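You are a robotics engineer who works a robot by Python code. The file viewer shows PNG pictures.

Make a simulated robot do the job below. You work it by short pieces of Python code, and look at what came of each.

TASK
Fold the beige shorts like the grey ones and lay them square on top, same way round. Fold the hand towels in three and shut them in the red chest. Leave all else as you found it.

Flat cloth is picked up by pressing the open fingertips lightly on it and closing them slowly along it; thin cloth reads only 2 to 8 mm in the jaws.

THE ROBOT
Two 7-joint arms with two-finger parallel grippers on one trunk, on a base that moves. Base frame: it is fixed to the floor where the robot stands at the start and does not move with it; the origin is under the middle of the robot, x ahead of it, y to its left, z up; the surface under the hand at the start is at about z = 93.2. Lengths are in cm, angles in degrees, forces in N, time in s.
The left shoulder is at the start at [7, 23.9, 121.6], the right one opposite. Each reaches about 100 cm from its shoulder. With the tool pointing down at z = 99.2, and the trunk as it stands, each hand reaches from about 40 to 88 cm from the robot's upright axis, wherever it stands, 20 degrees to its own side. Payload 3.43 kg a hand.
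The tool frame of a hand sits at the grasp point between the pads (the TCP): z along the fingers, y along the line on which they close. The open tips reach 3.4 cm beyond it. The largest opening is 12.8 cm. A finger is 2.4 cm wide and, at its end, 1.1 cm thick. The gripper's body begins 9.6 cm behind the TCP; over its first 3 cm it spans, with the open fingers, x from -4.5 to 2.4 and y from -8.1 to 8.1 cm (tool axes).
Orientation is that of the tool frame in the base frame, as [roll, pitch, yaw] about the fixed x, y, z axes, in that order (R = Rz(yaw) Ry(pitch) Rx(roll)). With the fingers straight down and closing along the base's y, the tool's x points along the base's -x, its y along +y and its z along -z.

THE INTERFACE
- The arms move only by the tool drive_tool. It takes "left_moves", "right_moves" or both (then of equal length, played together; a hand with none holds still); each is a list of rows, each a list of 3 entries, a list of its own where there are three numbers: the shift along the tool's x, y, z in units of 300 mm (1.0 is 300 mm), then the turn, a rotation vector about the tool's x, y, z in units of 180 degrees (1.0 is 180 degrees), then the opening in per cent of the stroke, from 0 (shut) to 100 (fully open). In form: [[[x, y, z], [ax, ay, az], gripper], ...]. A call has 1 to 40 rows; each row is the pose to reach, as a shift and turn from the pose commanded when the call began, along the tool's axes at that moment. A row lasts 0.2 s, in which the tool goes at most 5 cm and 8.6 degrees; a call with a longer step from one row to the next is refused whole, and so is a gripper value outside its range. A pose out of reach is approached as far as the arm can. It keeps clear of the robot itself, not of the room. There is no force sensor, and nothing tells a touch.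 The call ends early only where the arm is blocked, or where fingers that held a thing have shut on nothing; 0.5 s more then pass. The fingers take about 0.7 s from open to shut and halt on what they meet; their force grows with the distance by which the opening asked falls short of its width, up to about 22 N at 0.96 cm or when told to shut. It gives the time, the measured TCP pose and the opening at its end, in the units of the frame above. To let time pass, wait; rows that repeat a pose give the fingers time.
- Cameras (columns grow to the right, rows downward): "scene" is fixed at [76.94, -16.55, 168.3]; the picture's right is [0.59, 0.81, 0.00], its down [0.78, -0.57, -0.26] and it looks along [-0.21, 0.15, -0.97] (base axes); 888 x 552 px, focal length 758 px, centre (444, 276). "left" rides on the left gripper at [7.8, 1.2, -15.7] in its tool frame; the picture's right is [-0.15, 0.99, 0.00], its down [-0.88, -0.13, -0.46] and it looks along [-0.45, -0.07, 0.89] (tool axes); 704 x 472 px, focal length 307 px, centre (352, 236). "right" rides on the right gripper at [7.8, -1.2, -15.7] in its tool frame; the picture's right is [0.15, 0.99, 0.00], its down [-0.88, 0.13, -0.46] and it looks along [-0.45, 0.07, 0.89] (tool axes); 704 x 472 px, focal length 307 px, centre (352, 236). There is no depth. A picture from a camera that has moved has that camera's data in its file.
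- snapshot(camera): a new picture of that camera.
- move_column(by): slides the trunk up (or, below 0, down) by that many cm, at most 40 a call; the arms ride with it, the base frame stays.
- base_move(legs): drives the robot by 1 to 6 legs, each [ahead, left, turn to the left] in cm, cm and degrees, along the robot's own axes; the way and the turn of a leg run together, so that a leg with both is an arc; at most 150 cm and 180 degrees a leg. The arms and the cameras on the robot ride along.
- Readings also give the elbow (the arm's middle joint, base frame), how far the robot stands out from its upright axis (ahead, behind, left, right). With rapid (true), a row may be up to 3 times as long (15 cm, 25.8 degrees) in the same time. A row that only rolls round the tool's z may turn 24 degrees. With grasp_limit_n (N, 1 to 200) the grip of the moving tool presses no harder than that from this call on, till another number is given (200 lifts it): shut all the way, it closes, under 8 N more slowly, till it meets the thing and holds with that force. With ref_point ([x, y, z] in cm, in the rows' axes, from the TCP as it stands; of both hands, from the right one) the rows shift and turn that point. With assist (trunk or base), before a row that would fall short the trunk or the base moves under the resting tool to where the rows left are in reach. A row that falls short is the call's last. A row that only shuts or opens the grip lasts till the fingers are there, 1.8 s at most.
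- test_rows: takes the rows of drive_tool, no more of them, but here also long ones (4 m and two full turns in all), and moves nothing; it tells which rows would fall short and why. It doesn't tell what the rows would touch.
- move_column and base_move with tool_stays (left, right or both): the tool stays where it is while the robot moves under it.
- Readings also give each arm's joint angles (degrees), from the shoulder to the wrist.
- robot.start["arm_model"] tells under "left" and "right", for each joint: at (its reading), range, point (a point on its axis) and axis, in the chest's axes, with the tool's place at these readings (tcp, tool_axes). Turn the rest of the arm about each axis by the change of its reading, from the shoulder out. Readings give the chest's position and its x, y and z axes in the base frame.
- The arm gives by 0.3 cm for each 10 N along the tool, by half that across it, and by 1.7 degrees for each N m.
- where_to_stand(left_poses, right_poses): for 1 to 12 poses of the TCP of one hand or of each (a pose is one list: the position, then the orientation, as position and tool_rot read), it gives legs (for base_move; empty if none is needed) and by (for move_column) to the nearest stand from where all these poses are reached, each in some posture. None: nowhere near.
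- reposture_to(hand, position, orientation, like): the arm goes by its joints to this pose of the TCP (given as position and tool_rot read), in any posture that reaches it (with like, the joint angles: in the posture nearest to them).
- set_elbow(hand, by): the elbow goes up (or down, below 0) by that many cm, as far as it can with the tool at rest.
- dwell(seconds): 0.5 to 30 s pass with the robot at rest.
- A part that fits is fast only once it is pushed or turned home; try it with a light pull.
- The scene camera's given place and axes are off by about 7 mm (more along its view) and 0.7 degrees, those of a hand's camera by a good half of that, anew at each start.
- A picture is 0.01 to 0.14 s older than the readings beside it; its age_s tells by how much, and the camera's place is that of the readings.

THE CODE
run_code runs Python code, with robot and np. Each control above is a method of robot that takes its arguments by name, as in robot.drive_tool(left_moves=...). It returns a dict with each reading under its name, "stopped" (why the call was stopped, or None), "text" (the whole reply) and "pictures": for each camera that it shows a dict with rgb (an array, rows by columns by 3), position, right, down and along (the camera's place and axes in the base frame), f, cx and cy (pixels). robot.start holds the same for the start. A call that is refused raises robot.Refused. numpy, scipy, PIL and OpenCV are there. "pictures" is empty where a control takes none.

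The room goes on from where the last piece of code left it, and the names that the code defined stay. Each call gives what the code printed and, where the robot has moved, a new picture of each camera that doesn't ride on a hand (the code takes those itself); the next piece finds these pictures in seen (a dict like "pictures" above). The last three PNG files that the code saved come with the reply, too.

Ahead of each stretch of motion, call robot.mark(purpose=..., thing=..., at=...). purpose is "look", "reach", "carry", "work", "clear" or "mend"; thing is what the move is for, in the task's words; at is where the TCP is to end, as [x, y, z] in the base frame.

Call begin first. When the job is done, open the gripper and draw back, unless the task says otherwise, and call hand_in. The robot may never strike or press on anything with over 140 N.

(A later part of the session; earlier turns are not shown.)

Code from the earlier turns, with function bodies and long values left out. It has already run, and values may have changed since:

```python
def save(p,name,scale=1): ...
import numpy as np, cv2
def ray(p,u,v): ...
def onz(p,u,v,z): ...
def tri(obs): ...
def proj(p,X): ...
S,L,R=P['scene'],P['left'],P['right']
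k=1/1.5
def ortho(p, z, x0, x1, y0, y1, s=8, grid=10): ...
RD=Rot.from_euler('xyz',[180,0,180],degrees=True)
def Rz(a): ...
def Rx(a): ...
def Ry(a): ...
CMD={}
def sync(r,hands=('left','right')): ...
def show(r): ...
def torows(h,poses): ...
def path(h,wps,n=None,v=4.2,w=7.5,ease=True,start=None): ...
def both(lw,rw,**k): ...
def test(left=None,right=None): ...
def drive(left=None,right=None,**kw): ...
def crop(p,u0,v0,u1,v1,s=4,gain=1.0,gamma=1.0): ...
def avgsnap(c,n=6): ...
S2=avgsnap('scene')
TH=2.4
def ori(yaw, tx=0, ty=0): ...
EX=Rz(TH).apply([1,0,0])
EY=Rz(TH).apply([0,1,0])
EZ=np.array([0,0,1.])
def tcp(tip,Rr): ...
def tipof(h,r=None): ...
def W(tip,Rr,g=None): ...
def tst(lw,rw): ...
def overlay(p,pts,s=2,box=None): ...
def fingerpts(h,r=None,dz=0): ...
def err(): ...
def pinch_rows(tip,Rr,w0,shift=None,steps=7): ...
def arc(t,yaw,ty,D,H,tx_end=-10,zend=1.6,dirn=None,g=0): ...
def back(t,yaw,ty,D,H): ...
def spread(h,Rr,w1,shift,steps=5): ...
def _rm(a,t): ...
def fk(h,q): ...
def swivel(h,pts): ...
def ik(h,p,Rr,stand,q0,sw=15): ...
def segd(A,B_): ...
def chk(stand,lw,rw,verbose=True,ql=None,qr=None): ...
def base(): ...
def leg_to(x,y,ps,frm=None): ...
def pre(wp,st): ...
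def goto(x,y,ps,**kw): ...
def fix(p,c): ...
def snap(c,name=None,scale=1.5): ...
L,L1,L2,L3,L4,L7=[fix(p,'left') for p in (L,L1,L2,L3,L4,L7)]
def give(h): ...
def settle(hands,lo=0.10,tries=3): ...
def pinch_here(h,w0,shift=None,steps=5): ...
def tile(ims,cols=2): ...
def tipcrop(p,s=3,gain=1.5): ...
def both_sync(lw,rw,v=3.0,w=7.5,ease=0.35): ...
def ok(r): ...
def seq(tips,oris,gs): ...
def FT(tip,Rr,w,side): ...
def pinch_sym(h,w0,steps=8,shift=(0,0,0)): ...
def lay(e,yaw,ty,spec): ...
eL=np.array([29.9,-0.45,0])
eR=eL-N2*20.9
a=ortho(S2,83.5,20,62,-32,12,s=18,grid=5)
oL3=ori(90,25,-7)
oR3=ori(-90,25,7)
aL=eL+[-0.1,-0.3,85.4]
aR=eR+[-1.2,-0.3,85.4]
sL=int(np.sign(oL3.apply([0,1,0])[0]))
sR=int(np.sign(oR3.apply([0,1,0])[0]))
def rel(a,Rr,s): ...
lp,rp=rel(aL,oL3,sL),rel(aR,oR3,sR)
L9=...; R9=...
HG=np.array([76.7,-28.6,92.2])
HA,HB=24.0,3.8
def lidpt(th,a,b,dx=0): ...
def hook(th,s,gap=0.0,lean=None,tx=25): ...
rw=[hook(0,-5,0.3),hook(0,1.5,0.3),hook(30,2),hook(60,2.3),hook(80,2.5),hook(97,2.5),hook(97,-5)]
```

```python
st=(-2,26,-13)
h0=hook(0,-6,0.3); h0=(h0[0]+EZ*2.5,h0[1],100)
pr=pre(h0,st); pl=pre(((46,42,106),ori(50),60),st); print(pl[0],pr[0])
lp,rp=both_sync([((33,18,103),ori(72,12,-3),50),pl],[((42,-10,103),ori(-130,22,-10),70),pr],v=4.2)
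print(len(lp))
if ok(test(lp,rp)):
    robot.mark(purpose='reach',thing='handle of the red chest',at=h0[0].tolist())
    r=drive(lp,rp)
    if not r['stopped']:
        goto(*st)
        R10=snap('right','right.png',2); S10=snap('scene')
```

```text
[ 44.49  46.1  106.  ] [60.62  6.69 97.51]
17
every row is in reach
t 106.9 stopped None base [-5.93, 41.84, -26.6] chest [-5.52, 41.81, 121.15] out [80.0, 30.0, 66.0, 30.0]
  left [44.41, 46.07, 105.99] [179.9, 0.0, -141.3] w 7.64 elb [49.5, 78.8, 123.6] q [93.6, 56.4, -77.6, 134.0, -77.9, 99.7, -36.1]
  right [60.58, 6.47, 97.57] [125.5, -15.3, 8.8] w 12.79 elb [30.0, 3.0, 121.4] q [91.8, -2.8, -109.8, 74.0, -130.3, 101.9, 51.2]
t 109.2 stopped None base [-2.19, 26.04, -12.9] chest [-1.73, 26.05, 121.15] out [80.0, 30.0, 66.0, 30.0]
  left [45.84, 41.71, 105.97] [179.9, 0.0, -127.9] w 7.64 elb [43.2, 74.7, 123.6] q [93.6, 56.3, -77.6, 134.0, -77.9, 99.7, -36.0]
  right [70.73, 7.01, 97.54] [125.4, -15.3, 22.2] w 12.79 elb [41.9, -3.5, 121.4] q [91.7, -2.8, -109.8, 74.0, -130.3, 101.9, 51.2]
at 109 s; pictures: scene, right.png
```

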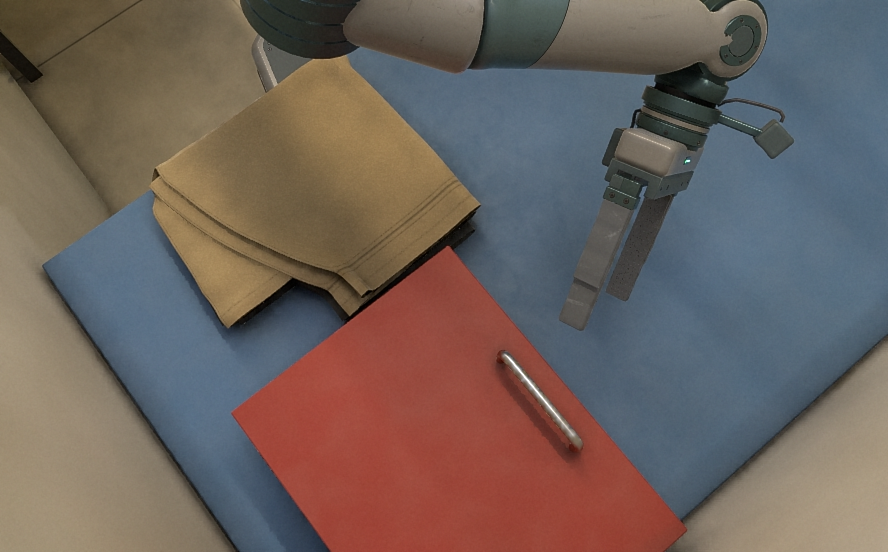

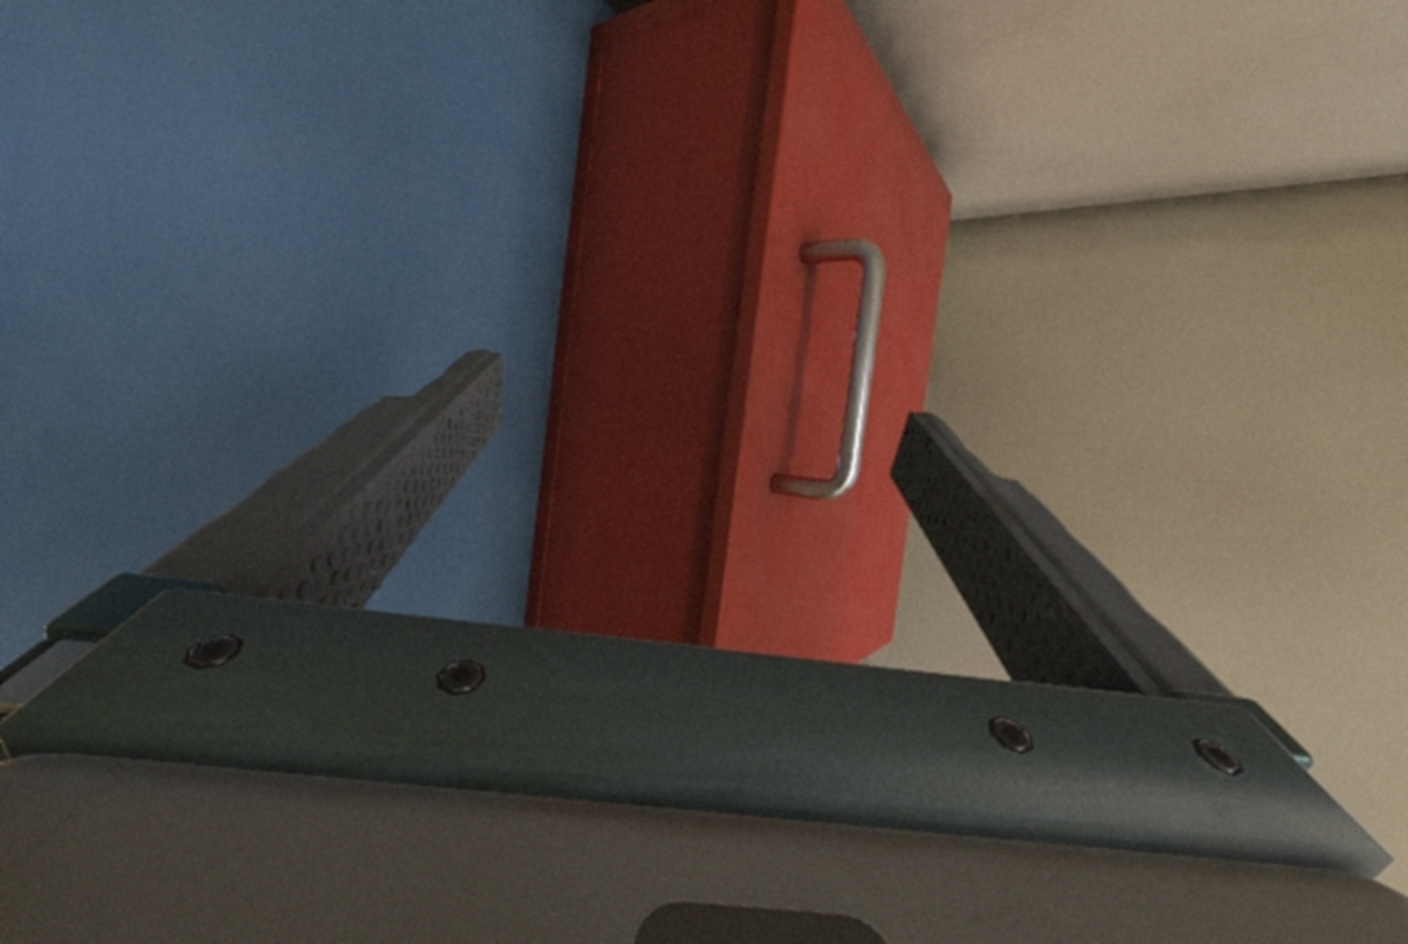

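```python
def onplane(p,u,v,P0,n):
    o,d=ray(p,u,v); return o+d*((np.array(P0)-o)@n)/(d@n)
print('far post base',tri([(R10,804/2,252/2),(S2,480+745/8,335+905/8)]))
print('near post base',tri([(R10,774/2,484/2),(S2,480+165/8,335+195/8)]))
print('lid far-right',tri([(R10,951/2,197/2)]+[(R9,0,0)][:0]+[(R,222/1.5,470/1.5)]) if False else onz(R10,951/2,197/2,93.1), 'near-right',onz(R10,891/2,640/2,93.1))
P0=np.array([76.4,-4.9,93])
for nm,(u,v) in dict(bar_mid=(861,370),bar_under=(851,370),bar_top=(872,370),far=(804,252),near=(774,484)).items(): print(nm,onplane(R10,u/2,v/2,P0,EY))
P1=np.array([76.4,-1.5,93])
for nm,(u,v) in dict(lid_top=(744,350),lid_bot=(727,350),foot=(552,350)).items(): print(nm,onplane(R10,u/2,v/2,P1,EY))
print('foot on table',onz(R10,552/2,350/2,80.2),onz(R10,593/2,28/2,80.2))
print('scene bar centre at z96.3',onz(S2,480+490/8,335+500/8,96.3))
```

```text
far post base (array([81.71, -4.77, 93.42]), [0.13, 0.13])
near post base (array([70.58, -5.17, 93.47]), [0.29, 0.29])
lid far-right [ 95.24 -28.62  93.1 ] near-right [ 58.84 -30.7   93.1 ]
bar_mid [75.97 -4.92 97.11]
bar_under [75.95 -4.92 96.64]
bar_top [75.98 -4.92 97.62]
far [81.54 -4.68 93.47]
near [70.3  -5.16 93.5 ]
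lid_top [75.97 -1.52 92.94]
lid_bot [75.96 -1.52 92.04]
foot [75.82 -1.52 80.41]
foot on table [75.86 -1.71 80.2 ] [93.79 -1.16 80.2 ]
scene bar centre at z96.3 [76.24 -4.69 96.3 ]
at 109 s; pictures: none, as the robot has not moved
```

```python
HG=np.array([77.0,-28.7,92.3]); HA,HB=23.95,4.6
print(lidpt(0,HA,HB))
def hk(th,s,gap=0.0,**kw):
    p=hook(th,s,gap,**kw); return (p[0]-EX*0.6,p[1],p[2])
rp=path('right',[hk(0,-2.5,0.5),hk(0,2.0,0.4)],v=2.0)
robot.mark(purpose='reach',thing='handle of the red chest',at=rp[-1][0].tolist())
drive(right=rp); err()
Ra=snap('right')
robot.mark(purpose='work',thing='lid of the red chest: open',at=hk(97,2.5)[0].tolist())
rp=[hk(th,2.0+th/200) for th in (0,1.5,4,8,12.5,17,22,26.5,30)]
drive(right=rp); err()
Rb=snap('right')
tile([crop(p,340,60,620,340,2.5,1.4) for p in (Ra,Rb)]).save('a.png')
```

```text
[76.   -4.77 96.9 ]
t 110.8 stopped None base [-2.19, 26.05, -12.9] chest [-1.7, 26.0, 121.15] out [85.0, 30.0, 65.0, 30.0]
  left [45.87, 41.67, 105.97] [179.9, 0.0, -128.0] w 7.64 elb [43.2, 74.8, 123.6] q [93.6, 56.3, -77.6, 134.0, -78.0, 99.6, -36.0]
  right [74.62, 1.24, 90.9] [125.4, -15.2, 22.7] w 12.79 elb [41.5, -4.9, 117.1] q [86.3, -1.1, -113.7, 64.2, -134.9, 91.3, 47.6]
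left meas-cmd [ 0.03 -0.04  0.  ] tip [ 45.87  41.67 102.57]
right meas-cmd [-0.02  0.01 -0.01] tip [76.17 -1.12 89.  ]
t 113.1 stopped None base [-2.19, 26.05, -12.9] chest [-1.76, 26.05, 121.15] out [86.0, 30.0, 66.0, 37.0]
  left [45.84, 41.71, 105.96] [179.9, 0.0, -127.9] w 7.64 elb [43.2, 74.7, 123.49] q [93.6, 56.3, -77.7, 133.9, -78.0, 99.6, -36.1]
  right [74.85, -3.08, 104.21] [139.9, -19.6, 18.5] w 12.71 elb [39.3, -13.6, 125.8] q [97.1, 11.2, -102.1, 74.3, -123.8, 89.7, 40.8]
left meas-cmd [ 0.    0.   -0.01] tip [ 45.84  41.71 102.56]
right meas-cmd [-0.05  0.24  0.03] tip [ 76.37  -4.88 101.76]
at 113 s; pictures: scene, a.png
```

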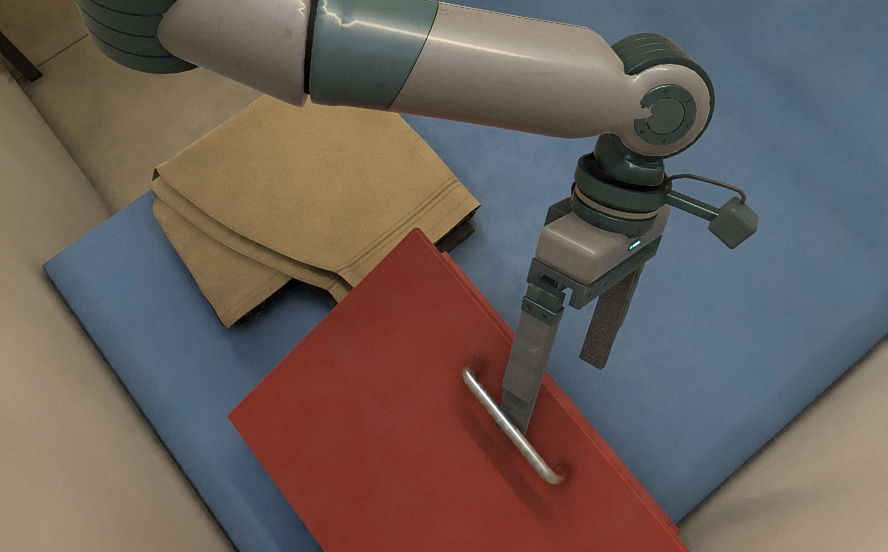

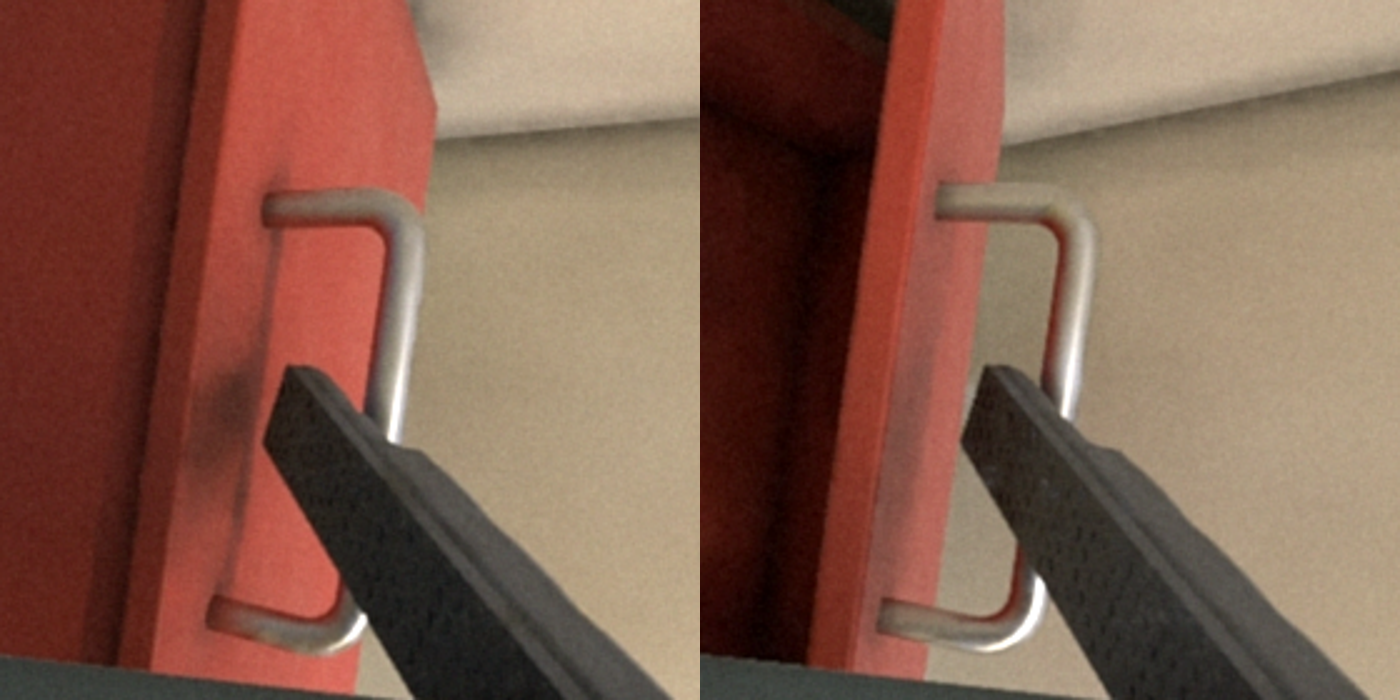

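```python
rp=[hk(th,2.2+th/150) for th in (33,38,44,50,56,62,68,74,79,84,88,91,93)]
if ok(test(right=rp)):
    drive(right=rp); err()
    Rb=snap('right','right.png')
```

```text
every row is in reach
t 117.0 stopped None base [-2.19, 26.05, -12.9] chest [-1.73, 25.85, 121.15] out [93.0, 30.0, 65.0, 48.0]
  left [45.85, 41.59, 105.99] [179.9, 0.0, -127.9] w 7.64 elb [43.2, 74.8, 123.5] q [93.6, 56.4, -77.6, 134.0, -78.0, 99.6, -36.1]
  right [76.19, -26.52, 115.57] [174.5, -25.0, 5.0] w 12.79 elb [32.8, -24.7, 128.6] q [100.3, 28.3, -82.8, 46.0, -97.5, 79.8, 1.1]
left meas-cmd [ 0.01 -0.12  0.02] tip [ 45.85  41.59 102.59]
right meas-cmd [0.   0.02 0.04] tip [ 77.64 -26.72 112.5 ]
at 117 s; pictures: scene, right.png
```

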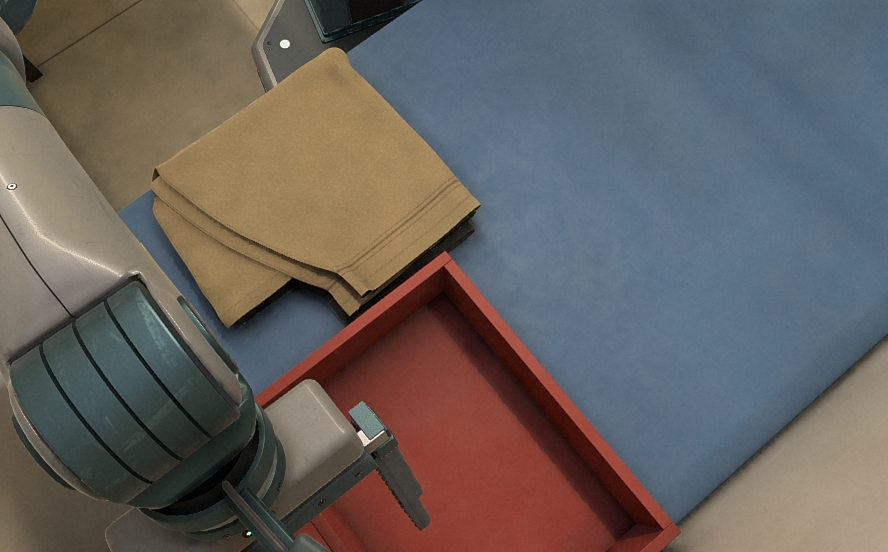

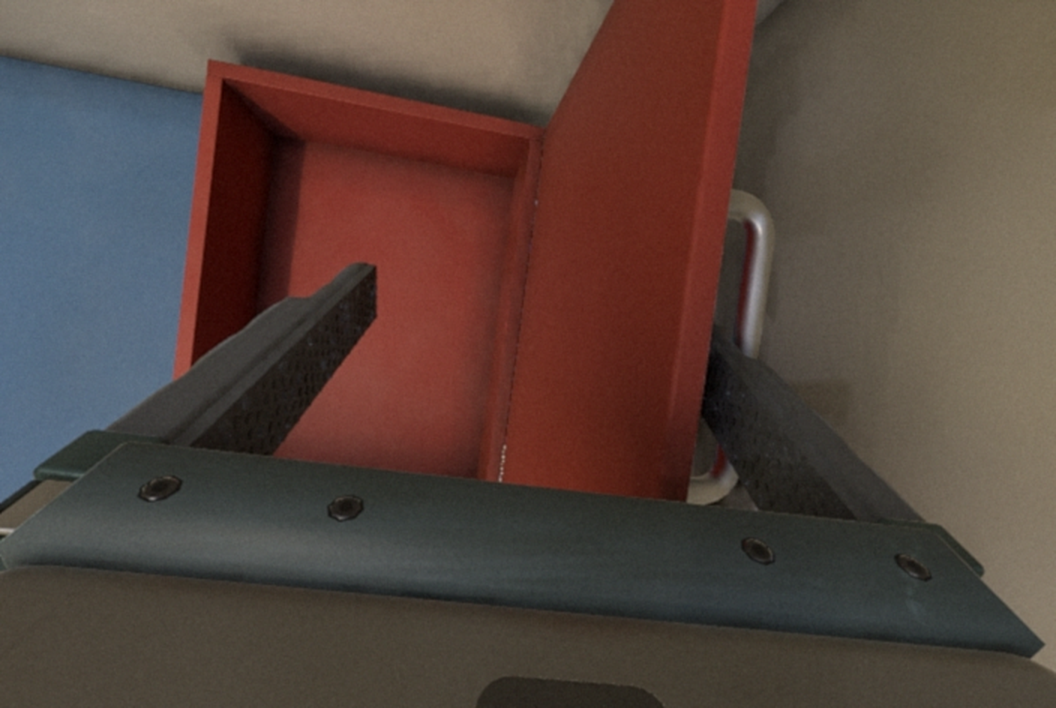

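```python
def lid_angle(p,uv,a,b):
    best=None
    for th in np.arange(70,112,0.25):
        A=proj(p,np.array([lidpt(th,a,b,dx) for dx in (-6,6)])); t=A[1]-A[0]; t/=np.linalg.norm(t)
        e=abs(np.cross(t,np.array(uv)-A[0]))
        if best is None or e<best[0]: best=(e,th)
    return best
print('bar',lid_angle(Rb,(757*k,280*k),HA,HB),'edge outer',lid_angle(Rb,(722*k,250*k),27.2,0.9),'edge inner',lid_angle(Rb,(695*k,250*k),27.2,-0.1))
S11=snap('scene')
print('rim in',[onz(S11,u,v,92.2) for u,v in [(444,268),(664,529)]],'floor',[onz(S11,u,v,81.2) for u,v in [(444,292),(637,523)]])
print('R rim in',[onz(Rb,u*k,v*k,92.2) for u,v in [(224,79),(530,140)]],'R floor',[onz(Rb,u*k,v*k,81.2) for u,v in [(274,135),(515,178)]])
print(tri([(S11,637,523),(Rb,274*k,135*k)]),tri([(S11,664,529),(Rb,224*k,79*k)]))
```

```text
bar (np.float64(0.32669010180167035), np.float64(95.0)) edge outer (np.float64(0.5973678929167008), np.float64(94.25)) edge inner (np.float64(0.669917910030609), np.float64(94.25))
rim in [array([59.66, -3.93, 92.2 ]), array([92.91, -2.24, 92.2 ])] floor [array([59.54, -3.85, 81.2 ]), array([93.  , -2.15, 81.2 ])]
R rim in [array([92.56, -2.33, 92.2 ]), array([ 93.75, -27.05,  92.2 ])] R floor [array([92.64, -1.95, 81.2 ]), array([ 94.03, -27.02,  81.2 ])]
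(array([92.8 , -2.07, 81.29]), [0.2, 0.2]) (array([92.92, -2.06, 91.58]), [0.13, 0.13])
at 117 s; pictures: none, as the robot has not moved
```

```python
robot.mark(purpose='clear',thing='lid of the red chest',at=[68,-10,126])
drive(right=[hk(93,2.4,0.3),hk(93,1.6,0.5)])
Rc=snap('right')
print('bar',lid_angle(Rc,(757*k,280*k),HA,HB))
ov=overlay(Rc,[lidpt(95,HA,HB,dx) for dx in (-5,-2,2,5)]+[lidpt(94.25,27.2,0.9,dx) for dx in (-8,-4,0,4,8)],2); ov.save('a.png')
```

```text
t 117.8 stopped None base [-2.19, 26.05, -12.9] chest [-1.76, 25.85, 121.15] out [92.0, 30.0, 65.0, 49.0]
  left [45.82, 41.6, 106.0] [179.9, 0.0, -127.9] w 7.64 elb [43.2, 74.8, 123.5] q [93.6, 56.4, -77.6, 134.0, -78.0, 99.6, -36.1]
  right [75.55, -26.01, 116.68] [174.5, -25.1, 4.9] w 12.79 elb [32.3, -25.1, 129.1] q [101.2, 29.1, -82.8, 48.4, -97.5, 80.8, 2.7]
bar (np.float64(0.4593910083319379), np.float64(95.5))
at 118 s; pictures: scene, a.png
```

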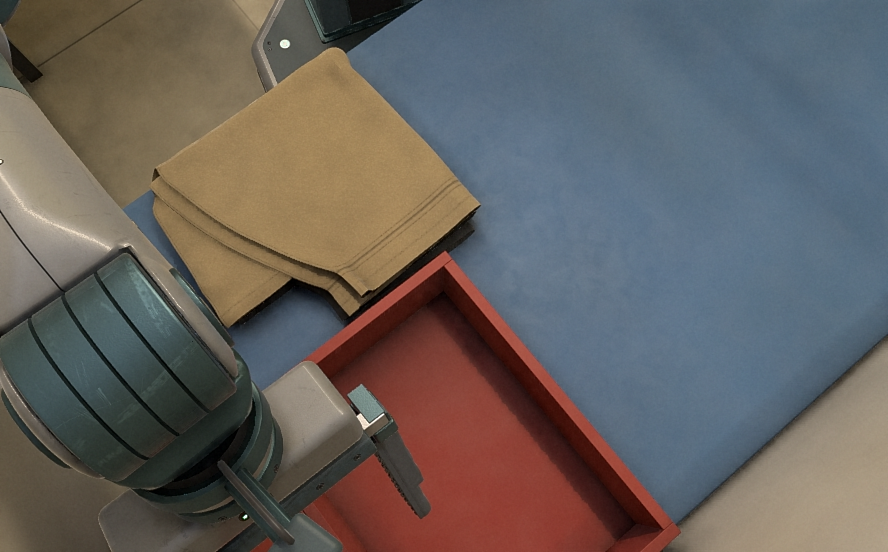

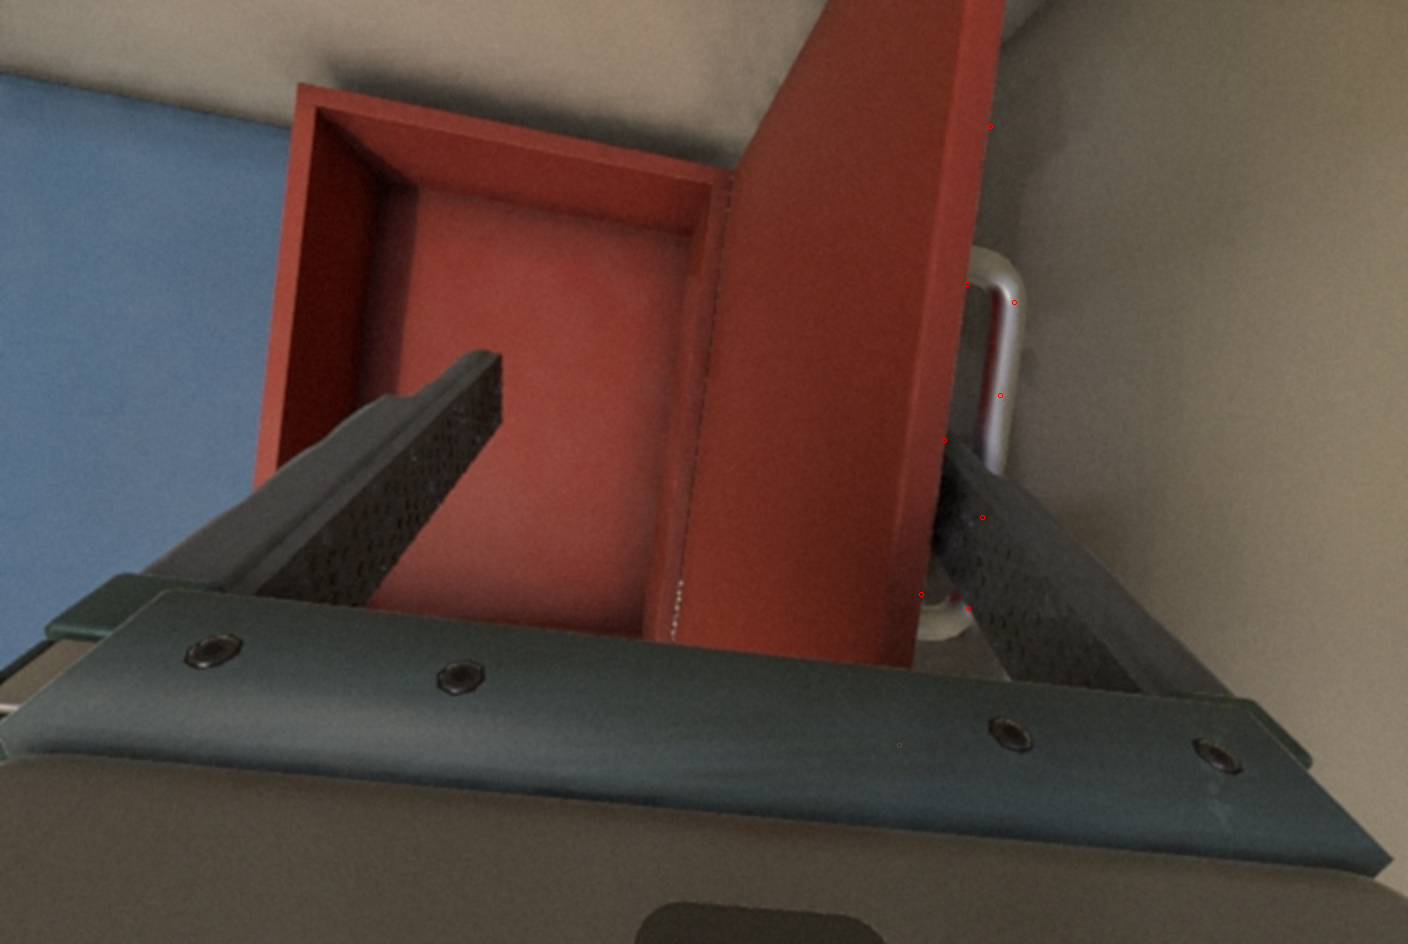

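```python
for nm,p,pts in (('L1',L1,[(905,172),(1056,131),(892,201),(880,220),(757,252)]),('L2',L2,[(912,62),(1056,26),(897,102),(878,129),(725,166)]),('L3',L3,[(903,325),(1056,306),(897,357),(878,380),(728,399)])):
    print(nm,[onz(p,u*k,v*k,0)[:2] for u,v in pts])
print('table left edge',[onz(L2,u*k,v*k,80.2)[:2] for u,v in [(400,362),(665,305)]],onz(L1,445*k,483*k,80.2),onz(L1,722*k,425*k,80.2))
print('wall corner',tri([(L1,905*k,172*k),(L2,912*k,62*k),(L3,903*k,325*k)]))
crop(L1,260,270,704,400,3,1.5).save('a.png')
crop(L2,200,180,560,360,3.5,1.5).save('b.png')
```

```text
L1 [array([-62.95, 114.02]), array([-106.36,  111.93]), array([-62.12, 124.03]), array([-60.28, 130.8 ]), array([-18.71, 132.82])]
L2 [array([-62.92, 113.75]), array([-99.09, 112.08]), array([-62.8 , 123.91]), array([-59.95, 130.9 ]), array([-14.84, 133.19])]
L3 [array([-62.82, 113.66]), array([-102.89,  112.34]), array([-63.71, 123.83]), array([-60.07, 131.13]), array([-16.57, 133.07])]
table left edge [array([ 73.27, 117.03]), array([ 27.04, 114.61])] [ 89.02 117.39  80.2 ] [ 24.08 114.48  80.2 ]
wall corner (array([-62.26, 113.41,   0.77]), [0.08, 0.06, 0.14])
at 118 s; pictures: a.png, b.png
```

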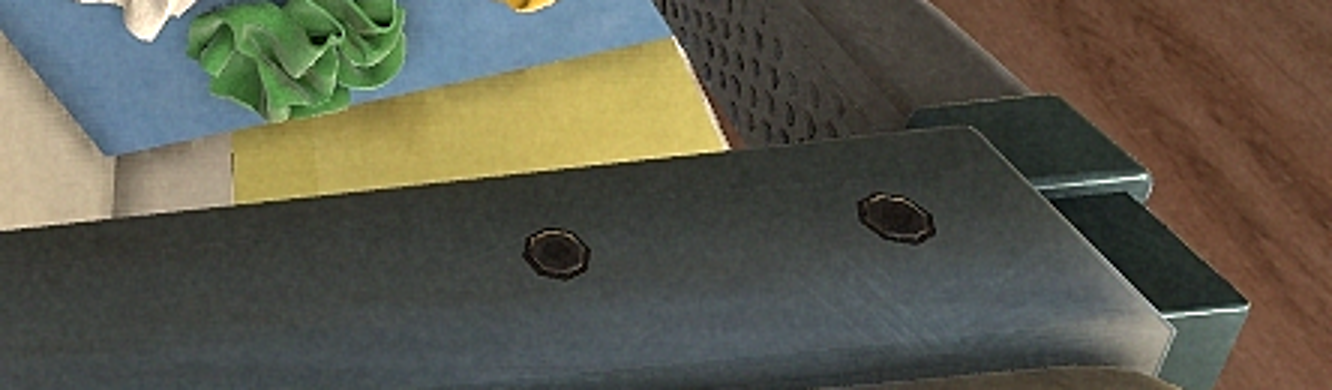

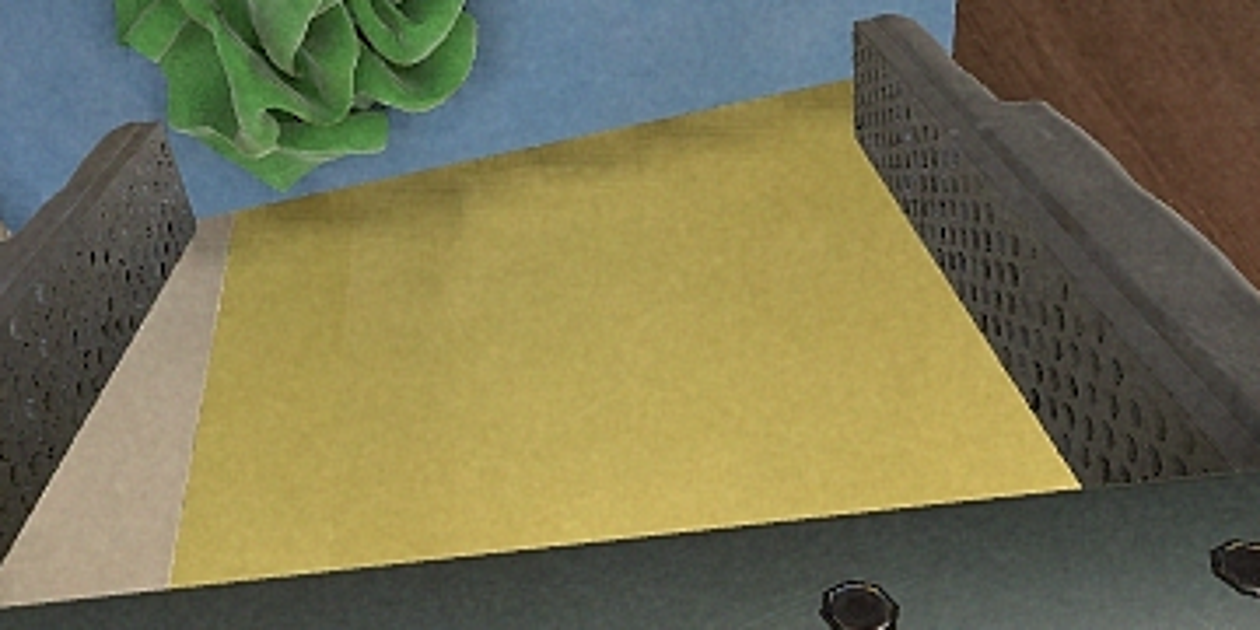

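```python
st=(-12,52,35)
G5=5/12.8*100
hl=W((27,92,96),ori(90+15,0,0),G5); hr=W((35,73.5,96),ori(-90+35,0,0),G5)
def yori(yaw,head,ty=0,tx=0):
    """lean given in axes turned by head (deg, from the room's x)"""
    return Rz(TH+head)*Rx(ty)*Ry(-tx)*Rz(yaw)*RD
hl=W((27,92,96),yori(90,15,-6),G5); hr=W((35,73.5,96),yori(-90,35,6),G5)
pl,pr=pre(hl,st),pre(hr,st); print(pl[0],pr[0])
p0,R0,_=CMD['right']
up=path('right',[(p0+EZ*7.5-EX*1.5,R0,100)],v=2.5,ease=False)
c0={h:list(CMD[h]) for h in CMD}; CMD['right']=list(up[-1])
lp,rp=both_sync([((47,36,104),ori(46),50),pl],[((63,-12,121),ori(215,14,0),75),pr],v=4.2)
CMD.update(c0); lp=[tuple(CMD['left'])]*len(up)+lp; rp=up+rp; print(len(rp))
chk((*base(),121.2),lp[::4]+[lp[-1]],rp[::4]+[rp[-1]]); chk((*st,121.2),[hl],[hr],qr=[95,20,-105,110,-90,70,-30])
r=test(lp,rp)
```

```text
[53.82 24.24 99.38] [45.21  5.24 99.38]
18
L e0.0 q[ 116   55 -107  132  -76   84  -41] elb[ 41.  75. 132.] R e0.0 q[ 110   27 -106   44  -78   74    0] elb[ 32. -23. 134.] gap 48
L e0.0 q[ 121   53 -114  132  -75   79  -42] elb[ 41.  74. 135.] R e0.0 q[ 116   27 -109   47  -73   78   -2] elb[ 30. -23. 138.] gap 48
L e0.0 q[ 117   47 -112  130  -77   78  -40] elb[ 44.  70. 134.] R e0.0 q[ 120   32 -108   73  -72   82   -7] elb[ 27. -26. 140.] gap 48
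L e0.0 q[ 110   39 -109  121  -78   75  -35] elb[ 48.  65. 132.] R e0.0 q[ 117   35 -106  101  -71   78   -9] elb[ 26. -28. 137.] gap 34
L e0.0 q[ 105   33 -107  111  -78   73  -34] elb[ 50.  60. 130.] R e0.0 q[ 107   33 -107  116  -79   72  -10] elb[ 29. -27. 132.] gap 22
L e0.0 q[ 104   32 -107  109  -78   73  -34] elb[ 50.  59. 130.] R e0.0 q[ 105   32 -107  118  -81   71  -10] elb[ 30. -27. 130.] gap 21
L e0.0 q[ 101   33 -103  109  -80   76  -34] elb[ -2. 113. 128.] R e0.0 q[ 104   32 -106  117  -82   71  -10] elb[ 49.  41. 130.] gap 21
every row is in reach
at 118 s; pictures: scene
```

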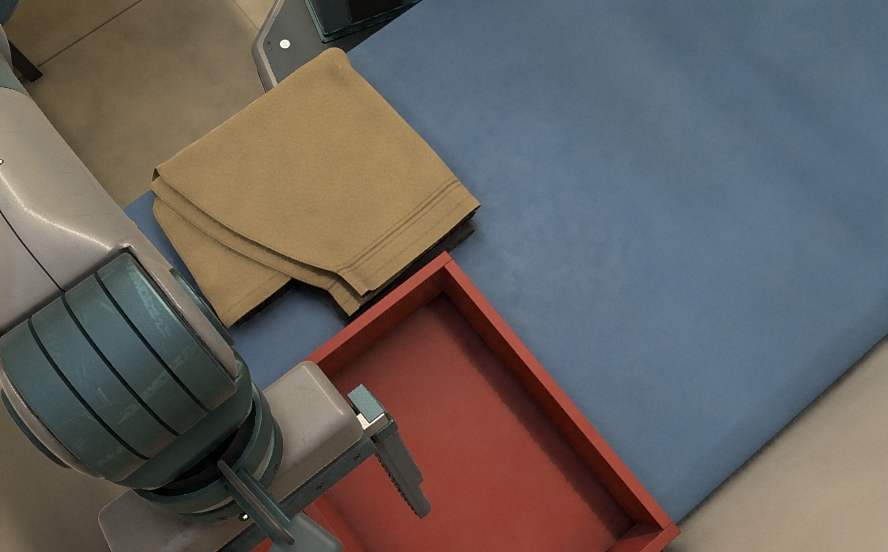

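```python
robot.mark(purpose='reach',thing='yellow hand towel, two corners',at=hr[0].tolist())
CMD['right']=list(up[-1])
lp,rp=both_sync([((49,34,104),ori(48),50),pl],[((67,-14,122),ori(205,18,0),75),((60,1,111),ori(245,6,4),G5)],v=4.2)
CMD.update(c0); lp=[tuple(CMD['left'])]*len(up)+lp; rp=up+rp
if ok(test(lp,rp)):
    r=drive(lp,rp)
    if not r['stopped']:
        r=goto(*st)
        La=snap('left'); Ra=snap('right')
        if not r['stopped']:
            drive(right=path('right',[hr]))
            Lb=snap('left','left.png',2); Rb=snap('right','right.png',2)
            tile([ortho(p,81,18,50,66,102,s=24,grid=5) for p in (Lb,Rb)]).save('a.png')
```

```text
every row is in reach
t 122.1 stopped None base [-2.19, 26.05, -12.9] chest [-1.71, 25.83, 121.16] out [72.0, 30.0, 52.0, 48.0]
  left [53.87, 24.24, 99.38] [-179.9, -6.0, -120.6] w 5.19 elb [51.1, 59.9, 119.2] q [86.2, 33.9, -81.8, 110.8, -88.1, 91.6, -30.7]
  right [59.93, 1.03, 111.05] [176.4, -6.2, 67.6] w 4.99 elb [33.5, -24.0, 127.7] q [98.8, 27.0, -82.6, 89.2, -84.0, 94.3, -17.2]
t 125.1 stopped None base [-11.93, 52.28, 33.2] chest [-11.44, 52.79, 121.16] out [72.0, 30.0, 52.0, 48.0]
  left [27.89, 92.09, 99.36] [-179.9, -6.0, -74.0] w 5.19 elb [0.1, 114.5, 119.2] q [86.2, 33.9, -81.8, 110.8, -88.1, 91.6, -30.7]
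  right [48.92, 80.54, 111.06] [176.3, -6.2, 114.2] w 4.99 elb [49.0, 44.1, 127.7] q [98.8, 27.0, -82.6, 89.2, -84.0, 94.3, -17.2]
t 126.8 stopped None base [-11.93, 52.28, 33.1] chest [-11.42, 52.72, 121.16] out [62.0, 30.0, 52.0, 51.0]
  left [27.96, 92.02, 99.36] [-179.9, -6.0, -74.0] w 5.19 elb [0.2, 114.5, 119.2] q [86.2, 33.9, -81.8, 110.7, -88.1, 91.6, -30.7]
  right [35.26, 73.12, 99.37] [179.9, -6.0, 127.3] w 4.99 elb [50.0, 40.0, 120.6] q [88.7, 32.9, -85.1, 119.0, -88.5, 88.2, -7.7]
at 127 s; pictures: scene, left.png, right.png, a.png
```

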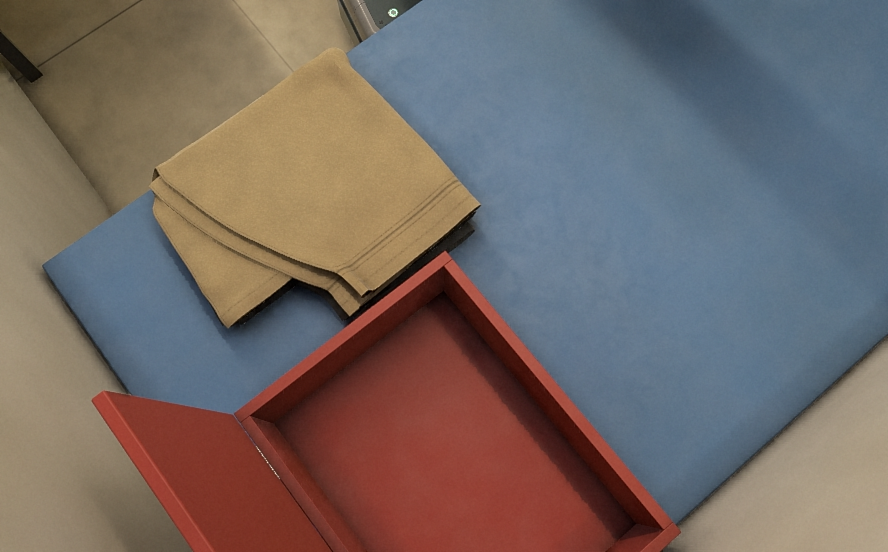

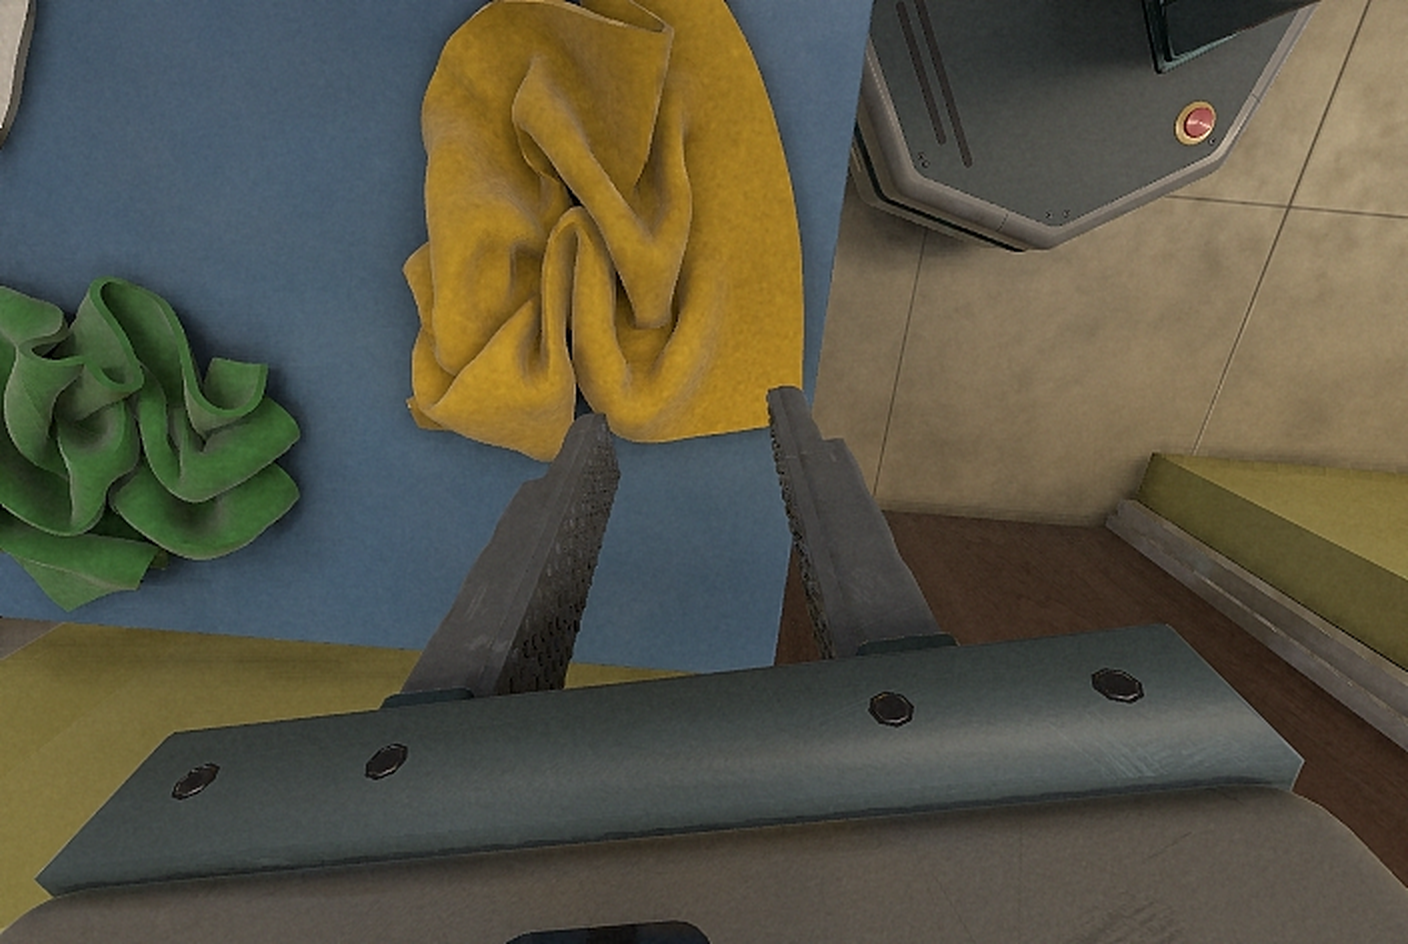

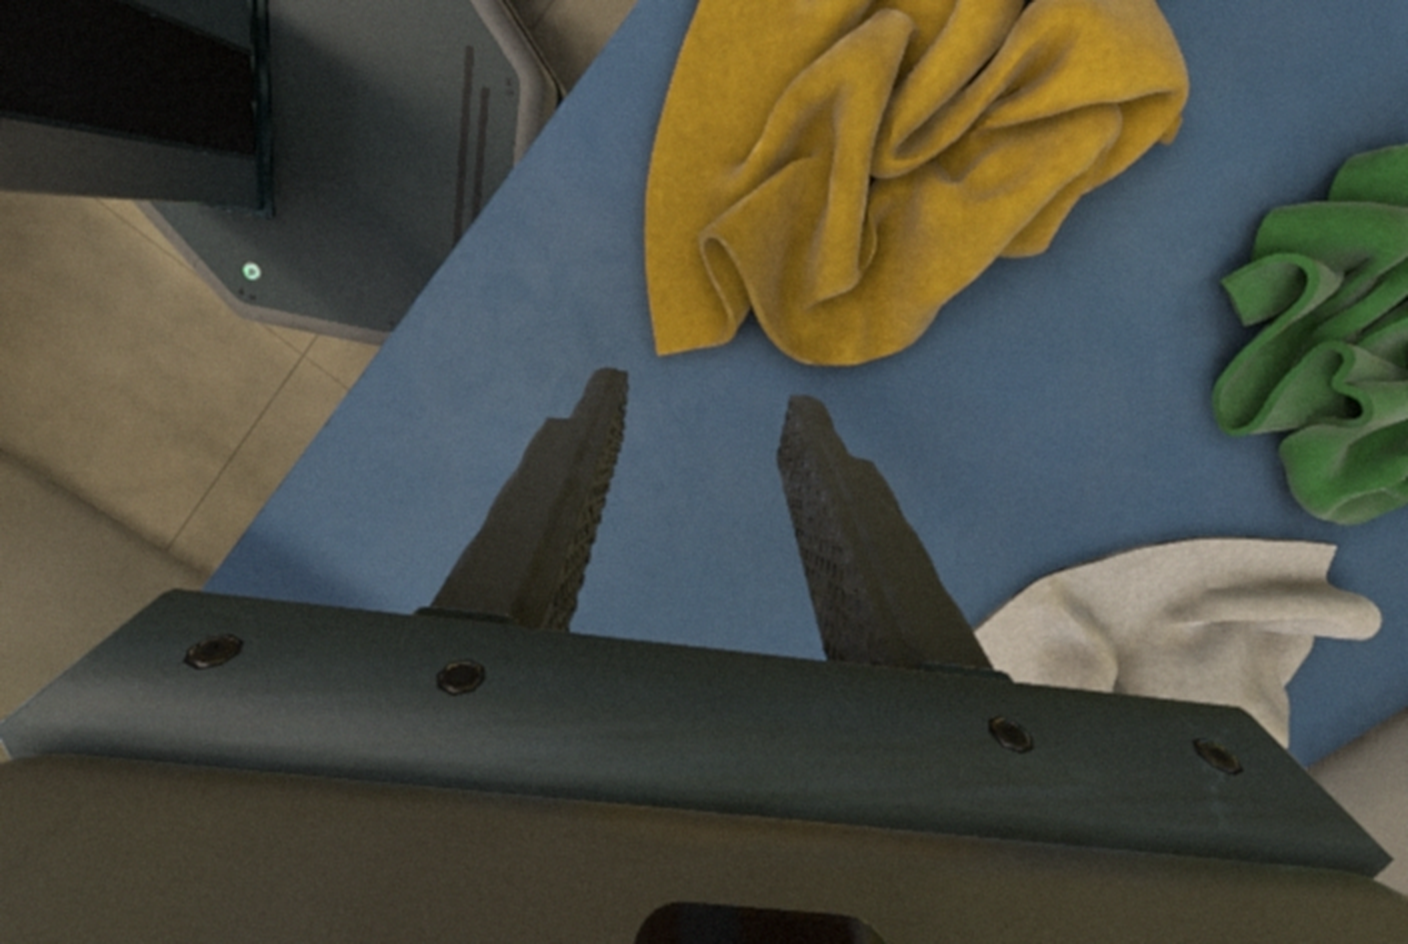

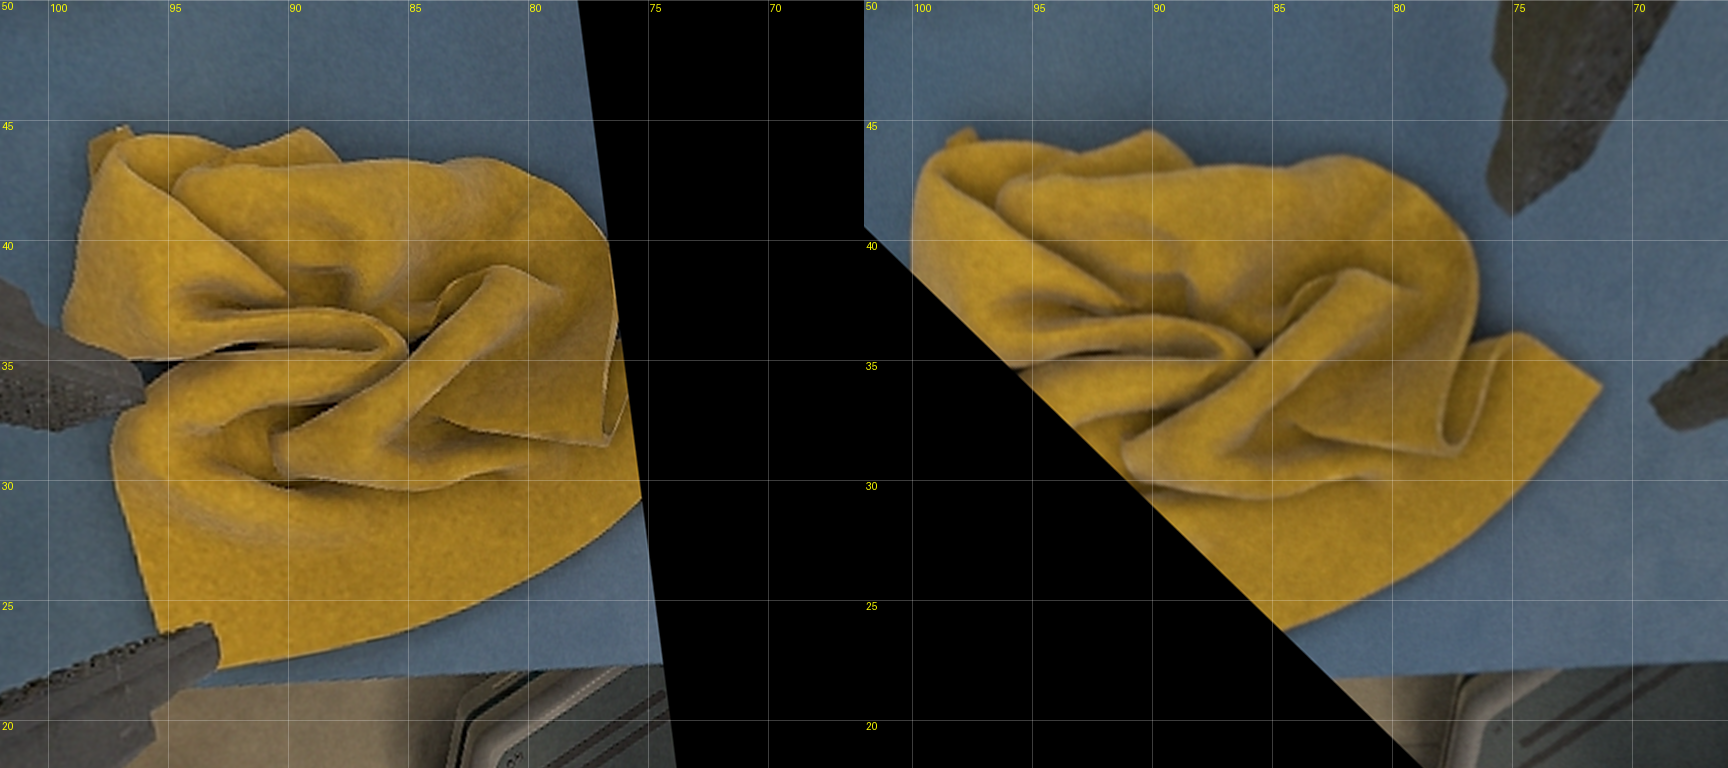

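```python
def hv(a): return np.array([np.cos(np.radians(a)),np.sin(np.radians(a)),0])
A_=onz(Rb,658/2,355/2,80.5); print(A_, onz(Lb,803/2,380/2,80.5), onz(Lb,768/2,428/2,80.5))
B_=np.array([21.8,95.15,80.5])
oL=yori(90,11-TH,-5); oR=yori(-90,54-TH,5)
gB=B_+hv(11)*3.45+hv(-79)*2.0; gB[2]=80.1
gA0=A_+hv(54)*2.0+hv(144)*1.9; gA=A_+hv(54)*3.3+hv(144)*1.9; gA[2]=80.1; gA0[2]=81.0
G45=4.6/12.8*100; G2=2/12.8*100
lp,rp=both_sync([W(gB+EZ*6,oL,G45),W(gB+EZ*1.8,oL,G45),W(gB+EZ*1.0,oL,G45),W(gB,oL,G45)],[W(gA0+EZ*5,oR,G2),W(gA0,oR,G2),W(gA+EZ*0.9,oR,G45),W(gA,oR,G45)],v=2.2)
# give the opening stroke its own rows
lp,rp=both_sync([W(gB+EZ*6,oL,G45),W(gB+EZ*1.8,oL,G45)],[W(gA0+EZ*5,oR,G2),W(gA0,oR,G2)],v=2.6)
for f in (0.34,0.67,1):
    lp.append(W(gB+EZ*(1.8-0.9*f),oL,G45)); rp.append(W(gA0+(gA+EZ*0.9-gA0)*f,oR,G2+(G45-G2)*f))
lp+=[W(gB+EZ*0.4,oL,G45),W(gB,oL,G45)]; rp+=[W(gA+EZ*0.4,oR,G45),W(gA,oR,G45)]
if ok(test(lp,rp)):
    drive(lp,rp); err()
    La=snap('left'); Ra=snap('right')
    tile([tipcrop(p,gain=1.3) for p in (La,Ra)]).save('a.png')
```

```text
[33.94 71.16 80.5 ] [22.08 92.48 80.5 ] [23.59 95.61 80.5 ]
every row is in reach
t 129.6 stopped None base [-11.93, 52.28, 33.1] chest [-11.55, 52.62, 121.15] out [62.0, 30.0, 54.0, 49.0]
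  left [25.54, 94.02, 83.86] [-179.6, -5.1, -79.2] w 4.56 elb [-3.3, 114.7, 110.6] q [72.7, 37.1, -88.3, 109.5, -103.1, 82.2, -40.2]
  right [34.58, 74.68, 83.84] [179.9, -5.2, 144.0] w 4.56 elb [48.8, 42.2, 112.0] q [76.8, 29.2, -95.1, 112.1, -103.1, 79.1, -26.5]
left meas-cmd [ 0.03 -0.12  0.37] tip [25.62 93.73 80.47]
right meas-cmd [ 0.   -0.09  0.35] tip [34.33 74.87 80.45]
at 130 s; pictures: scene, a.png
```

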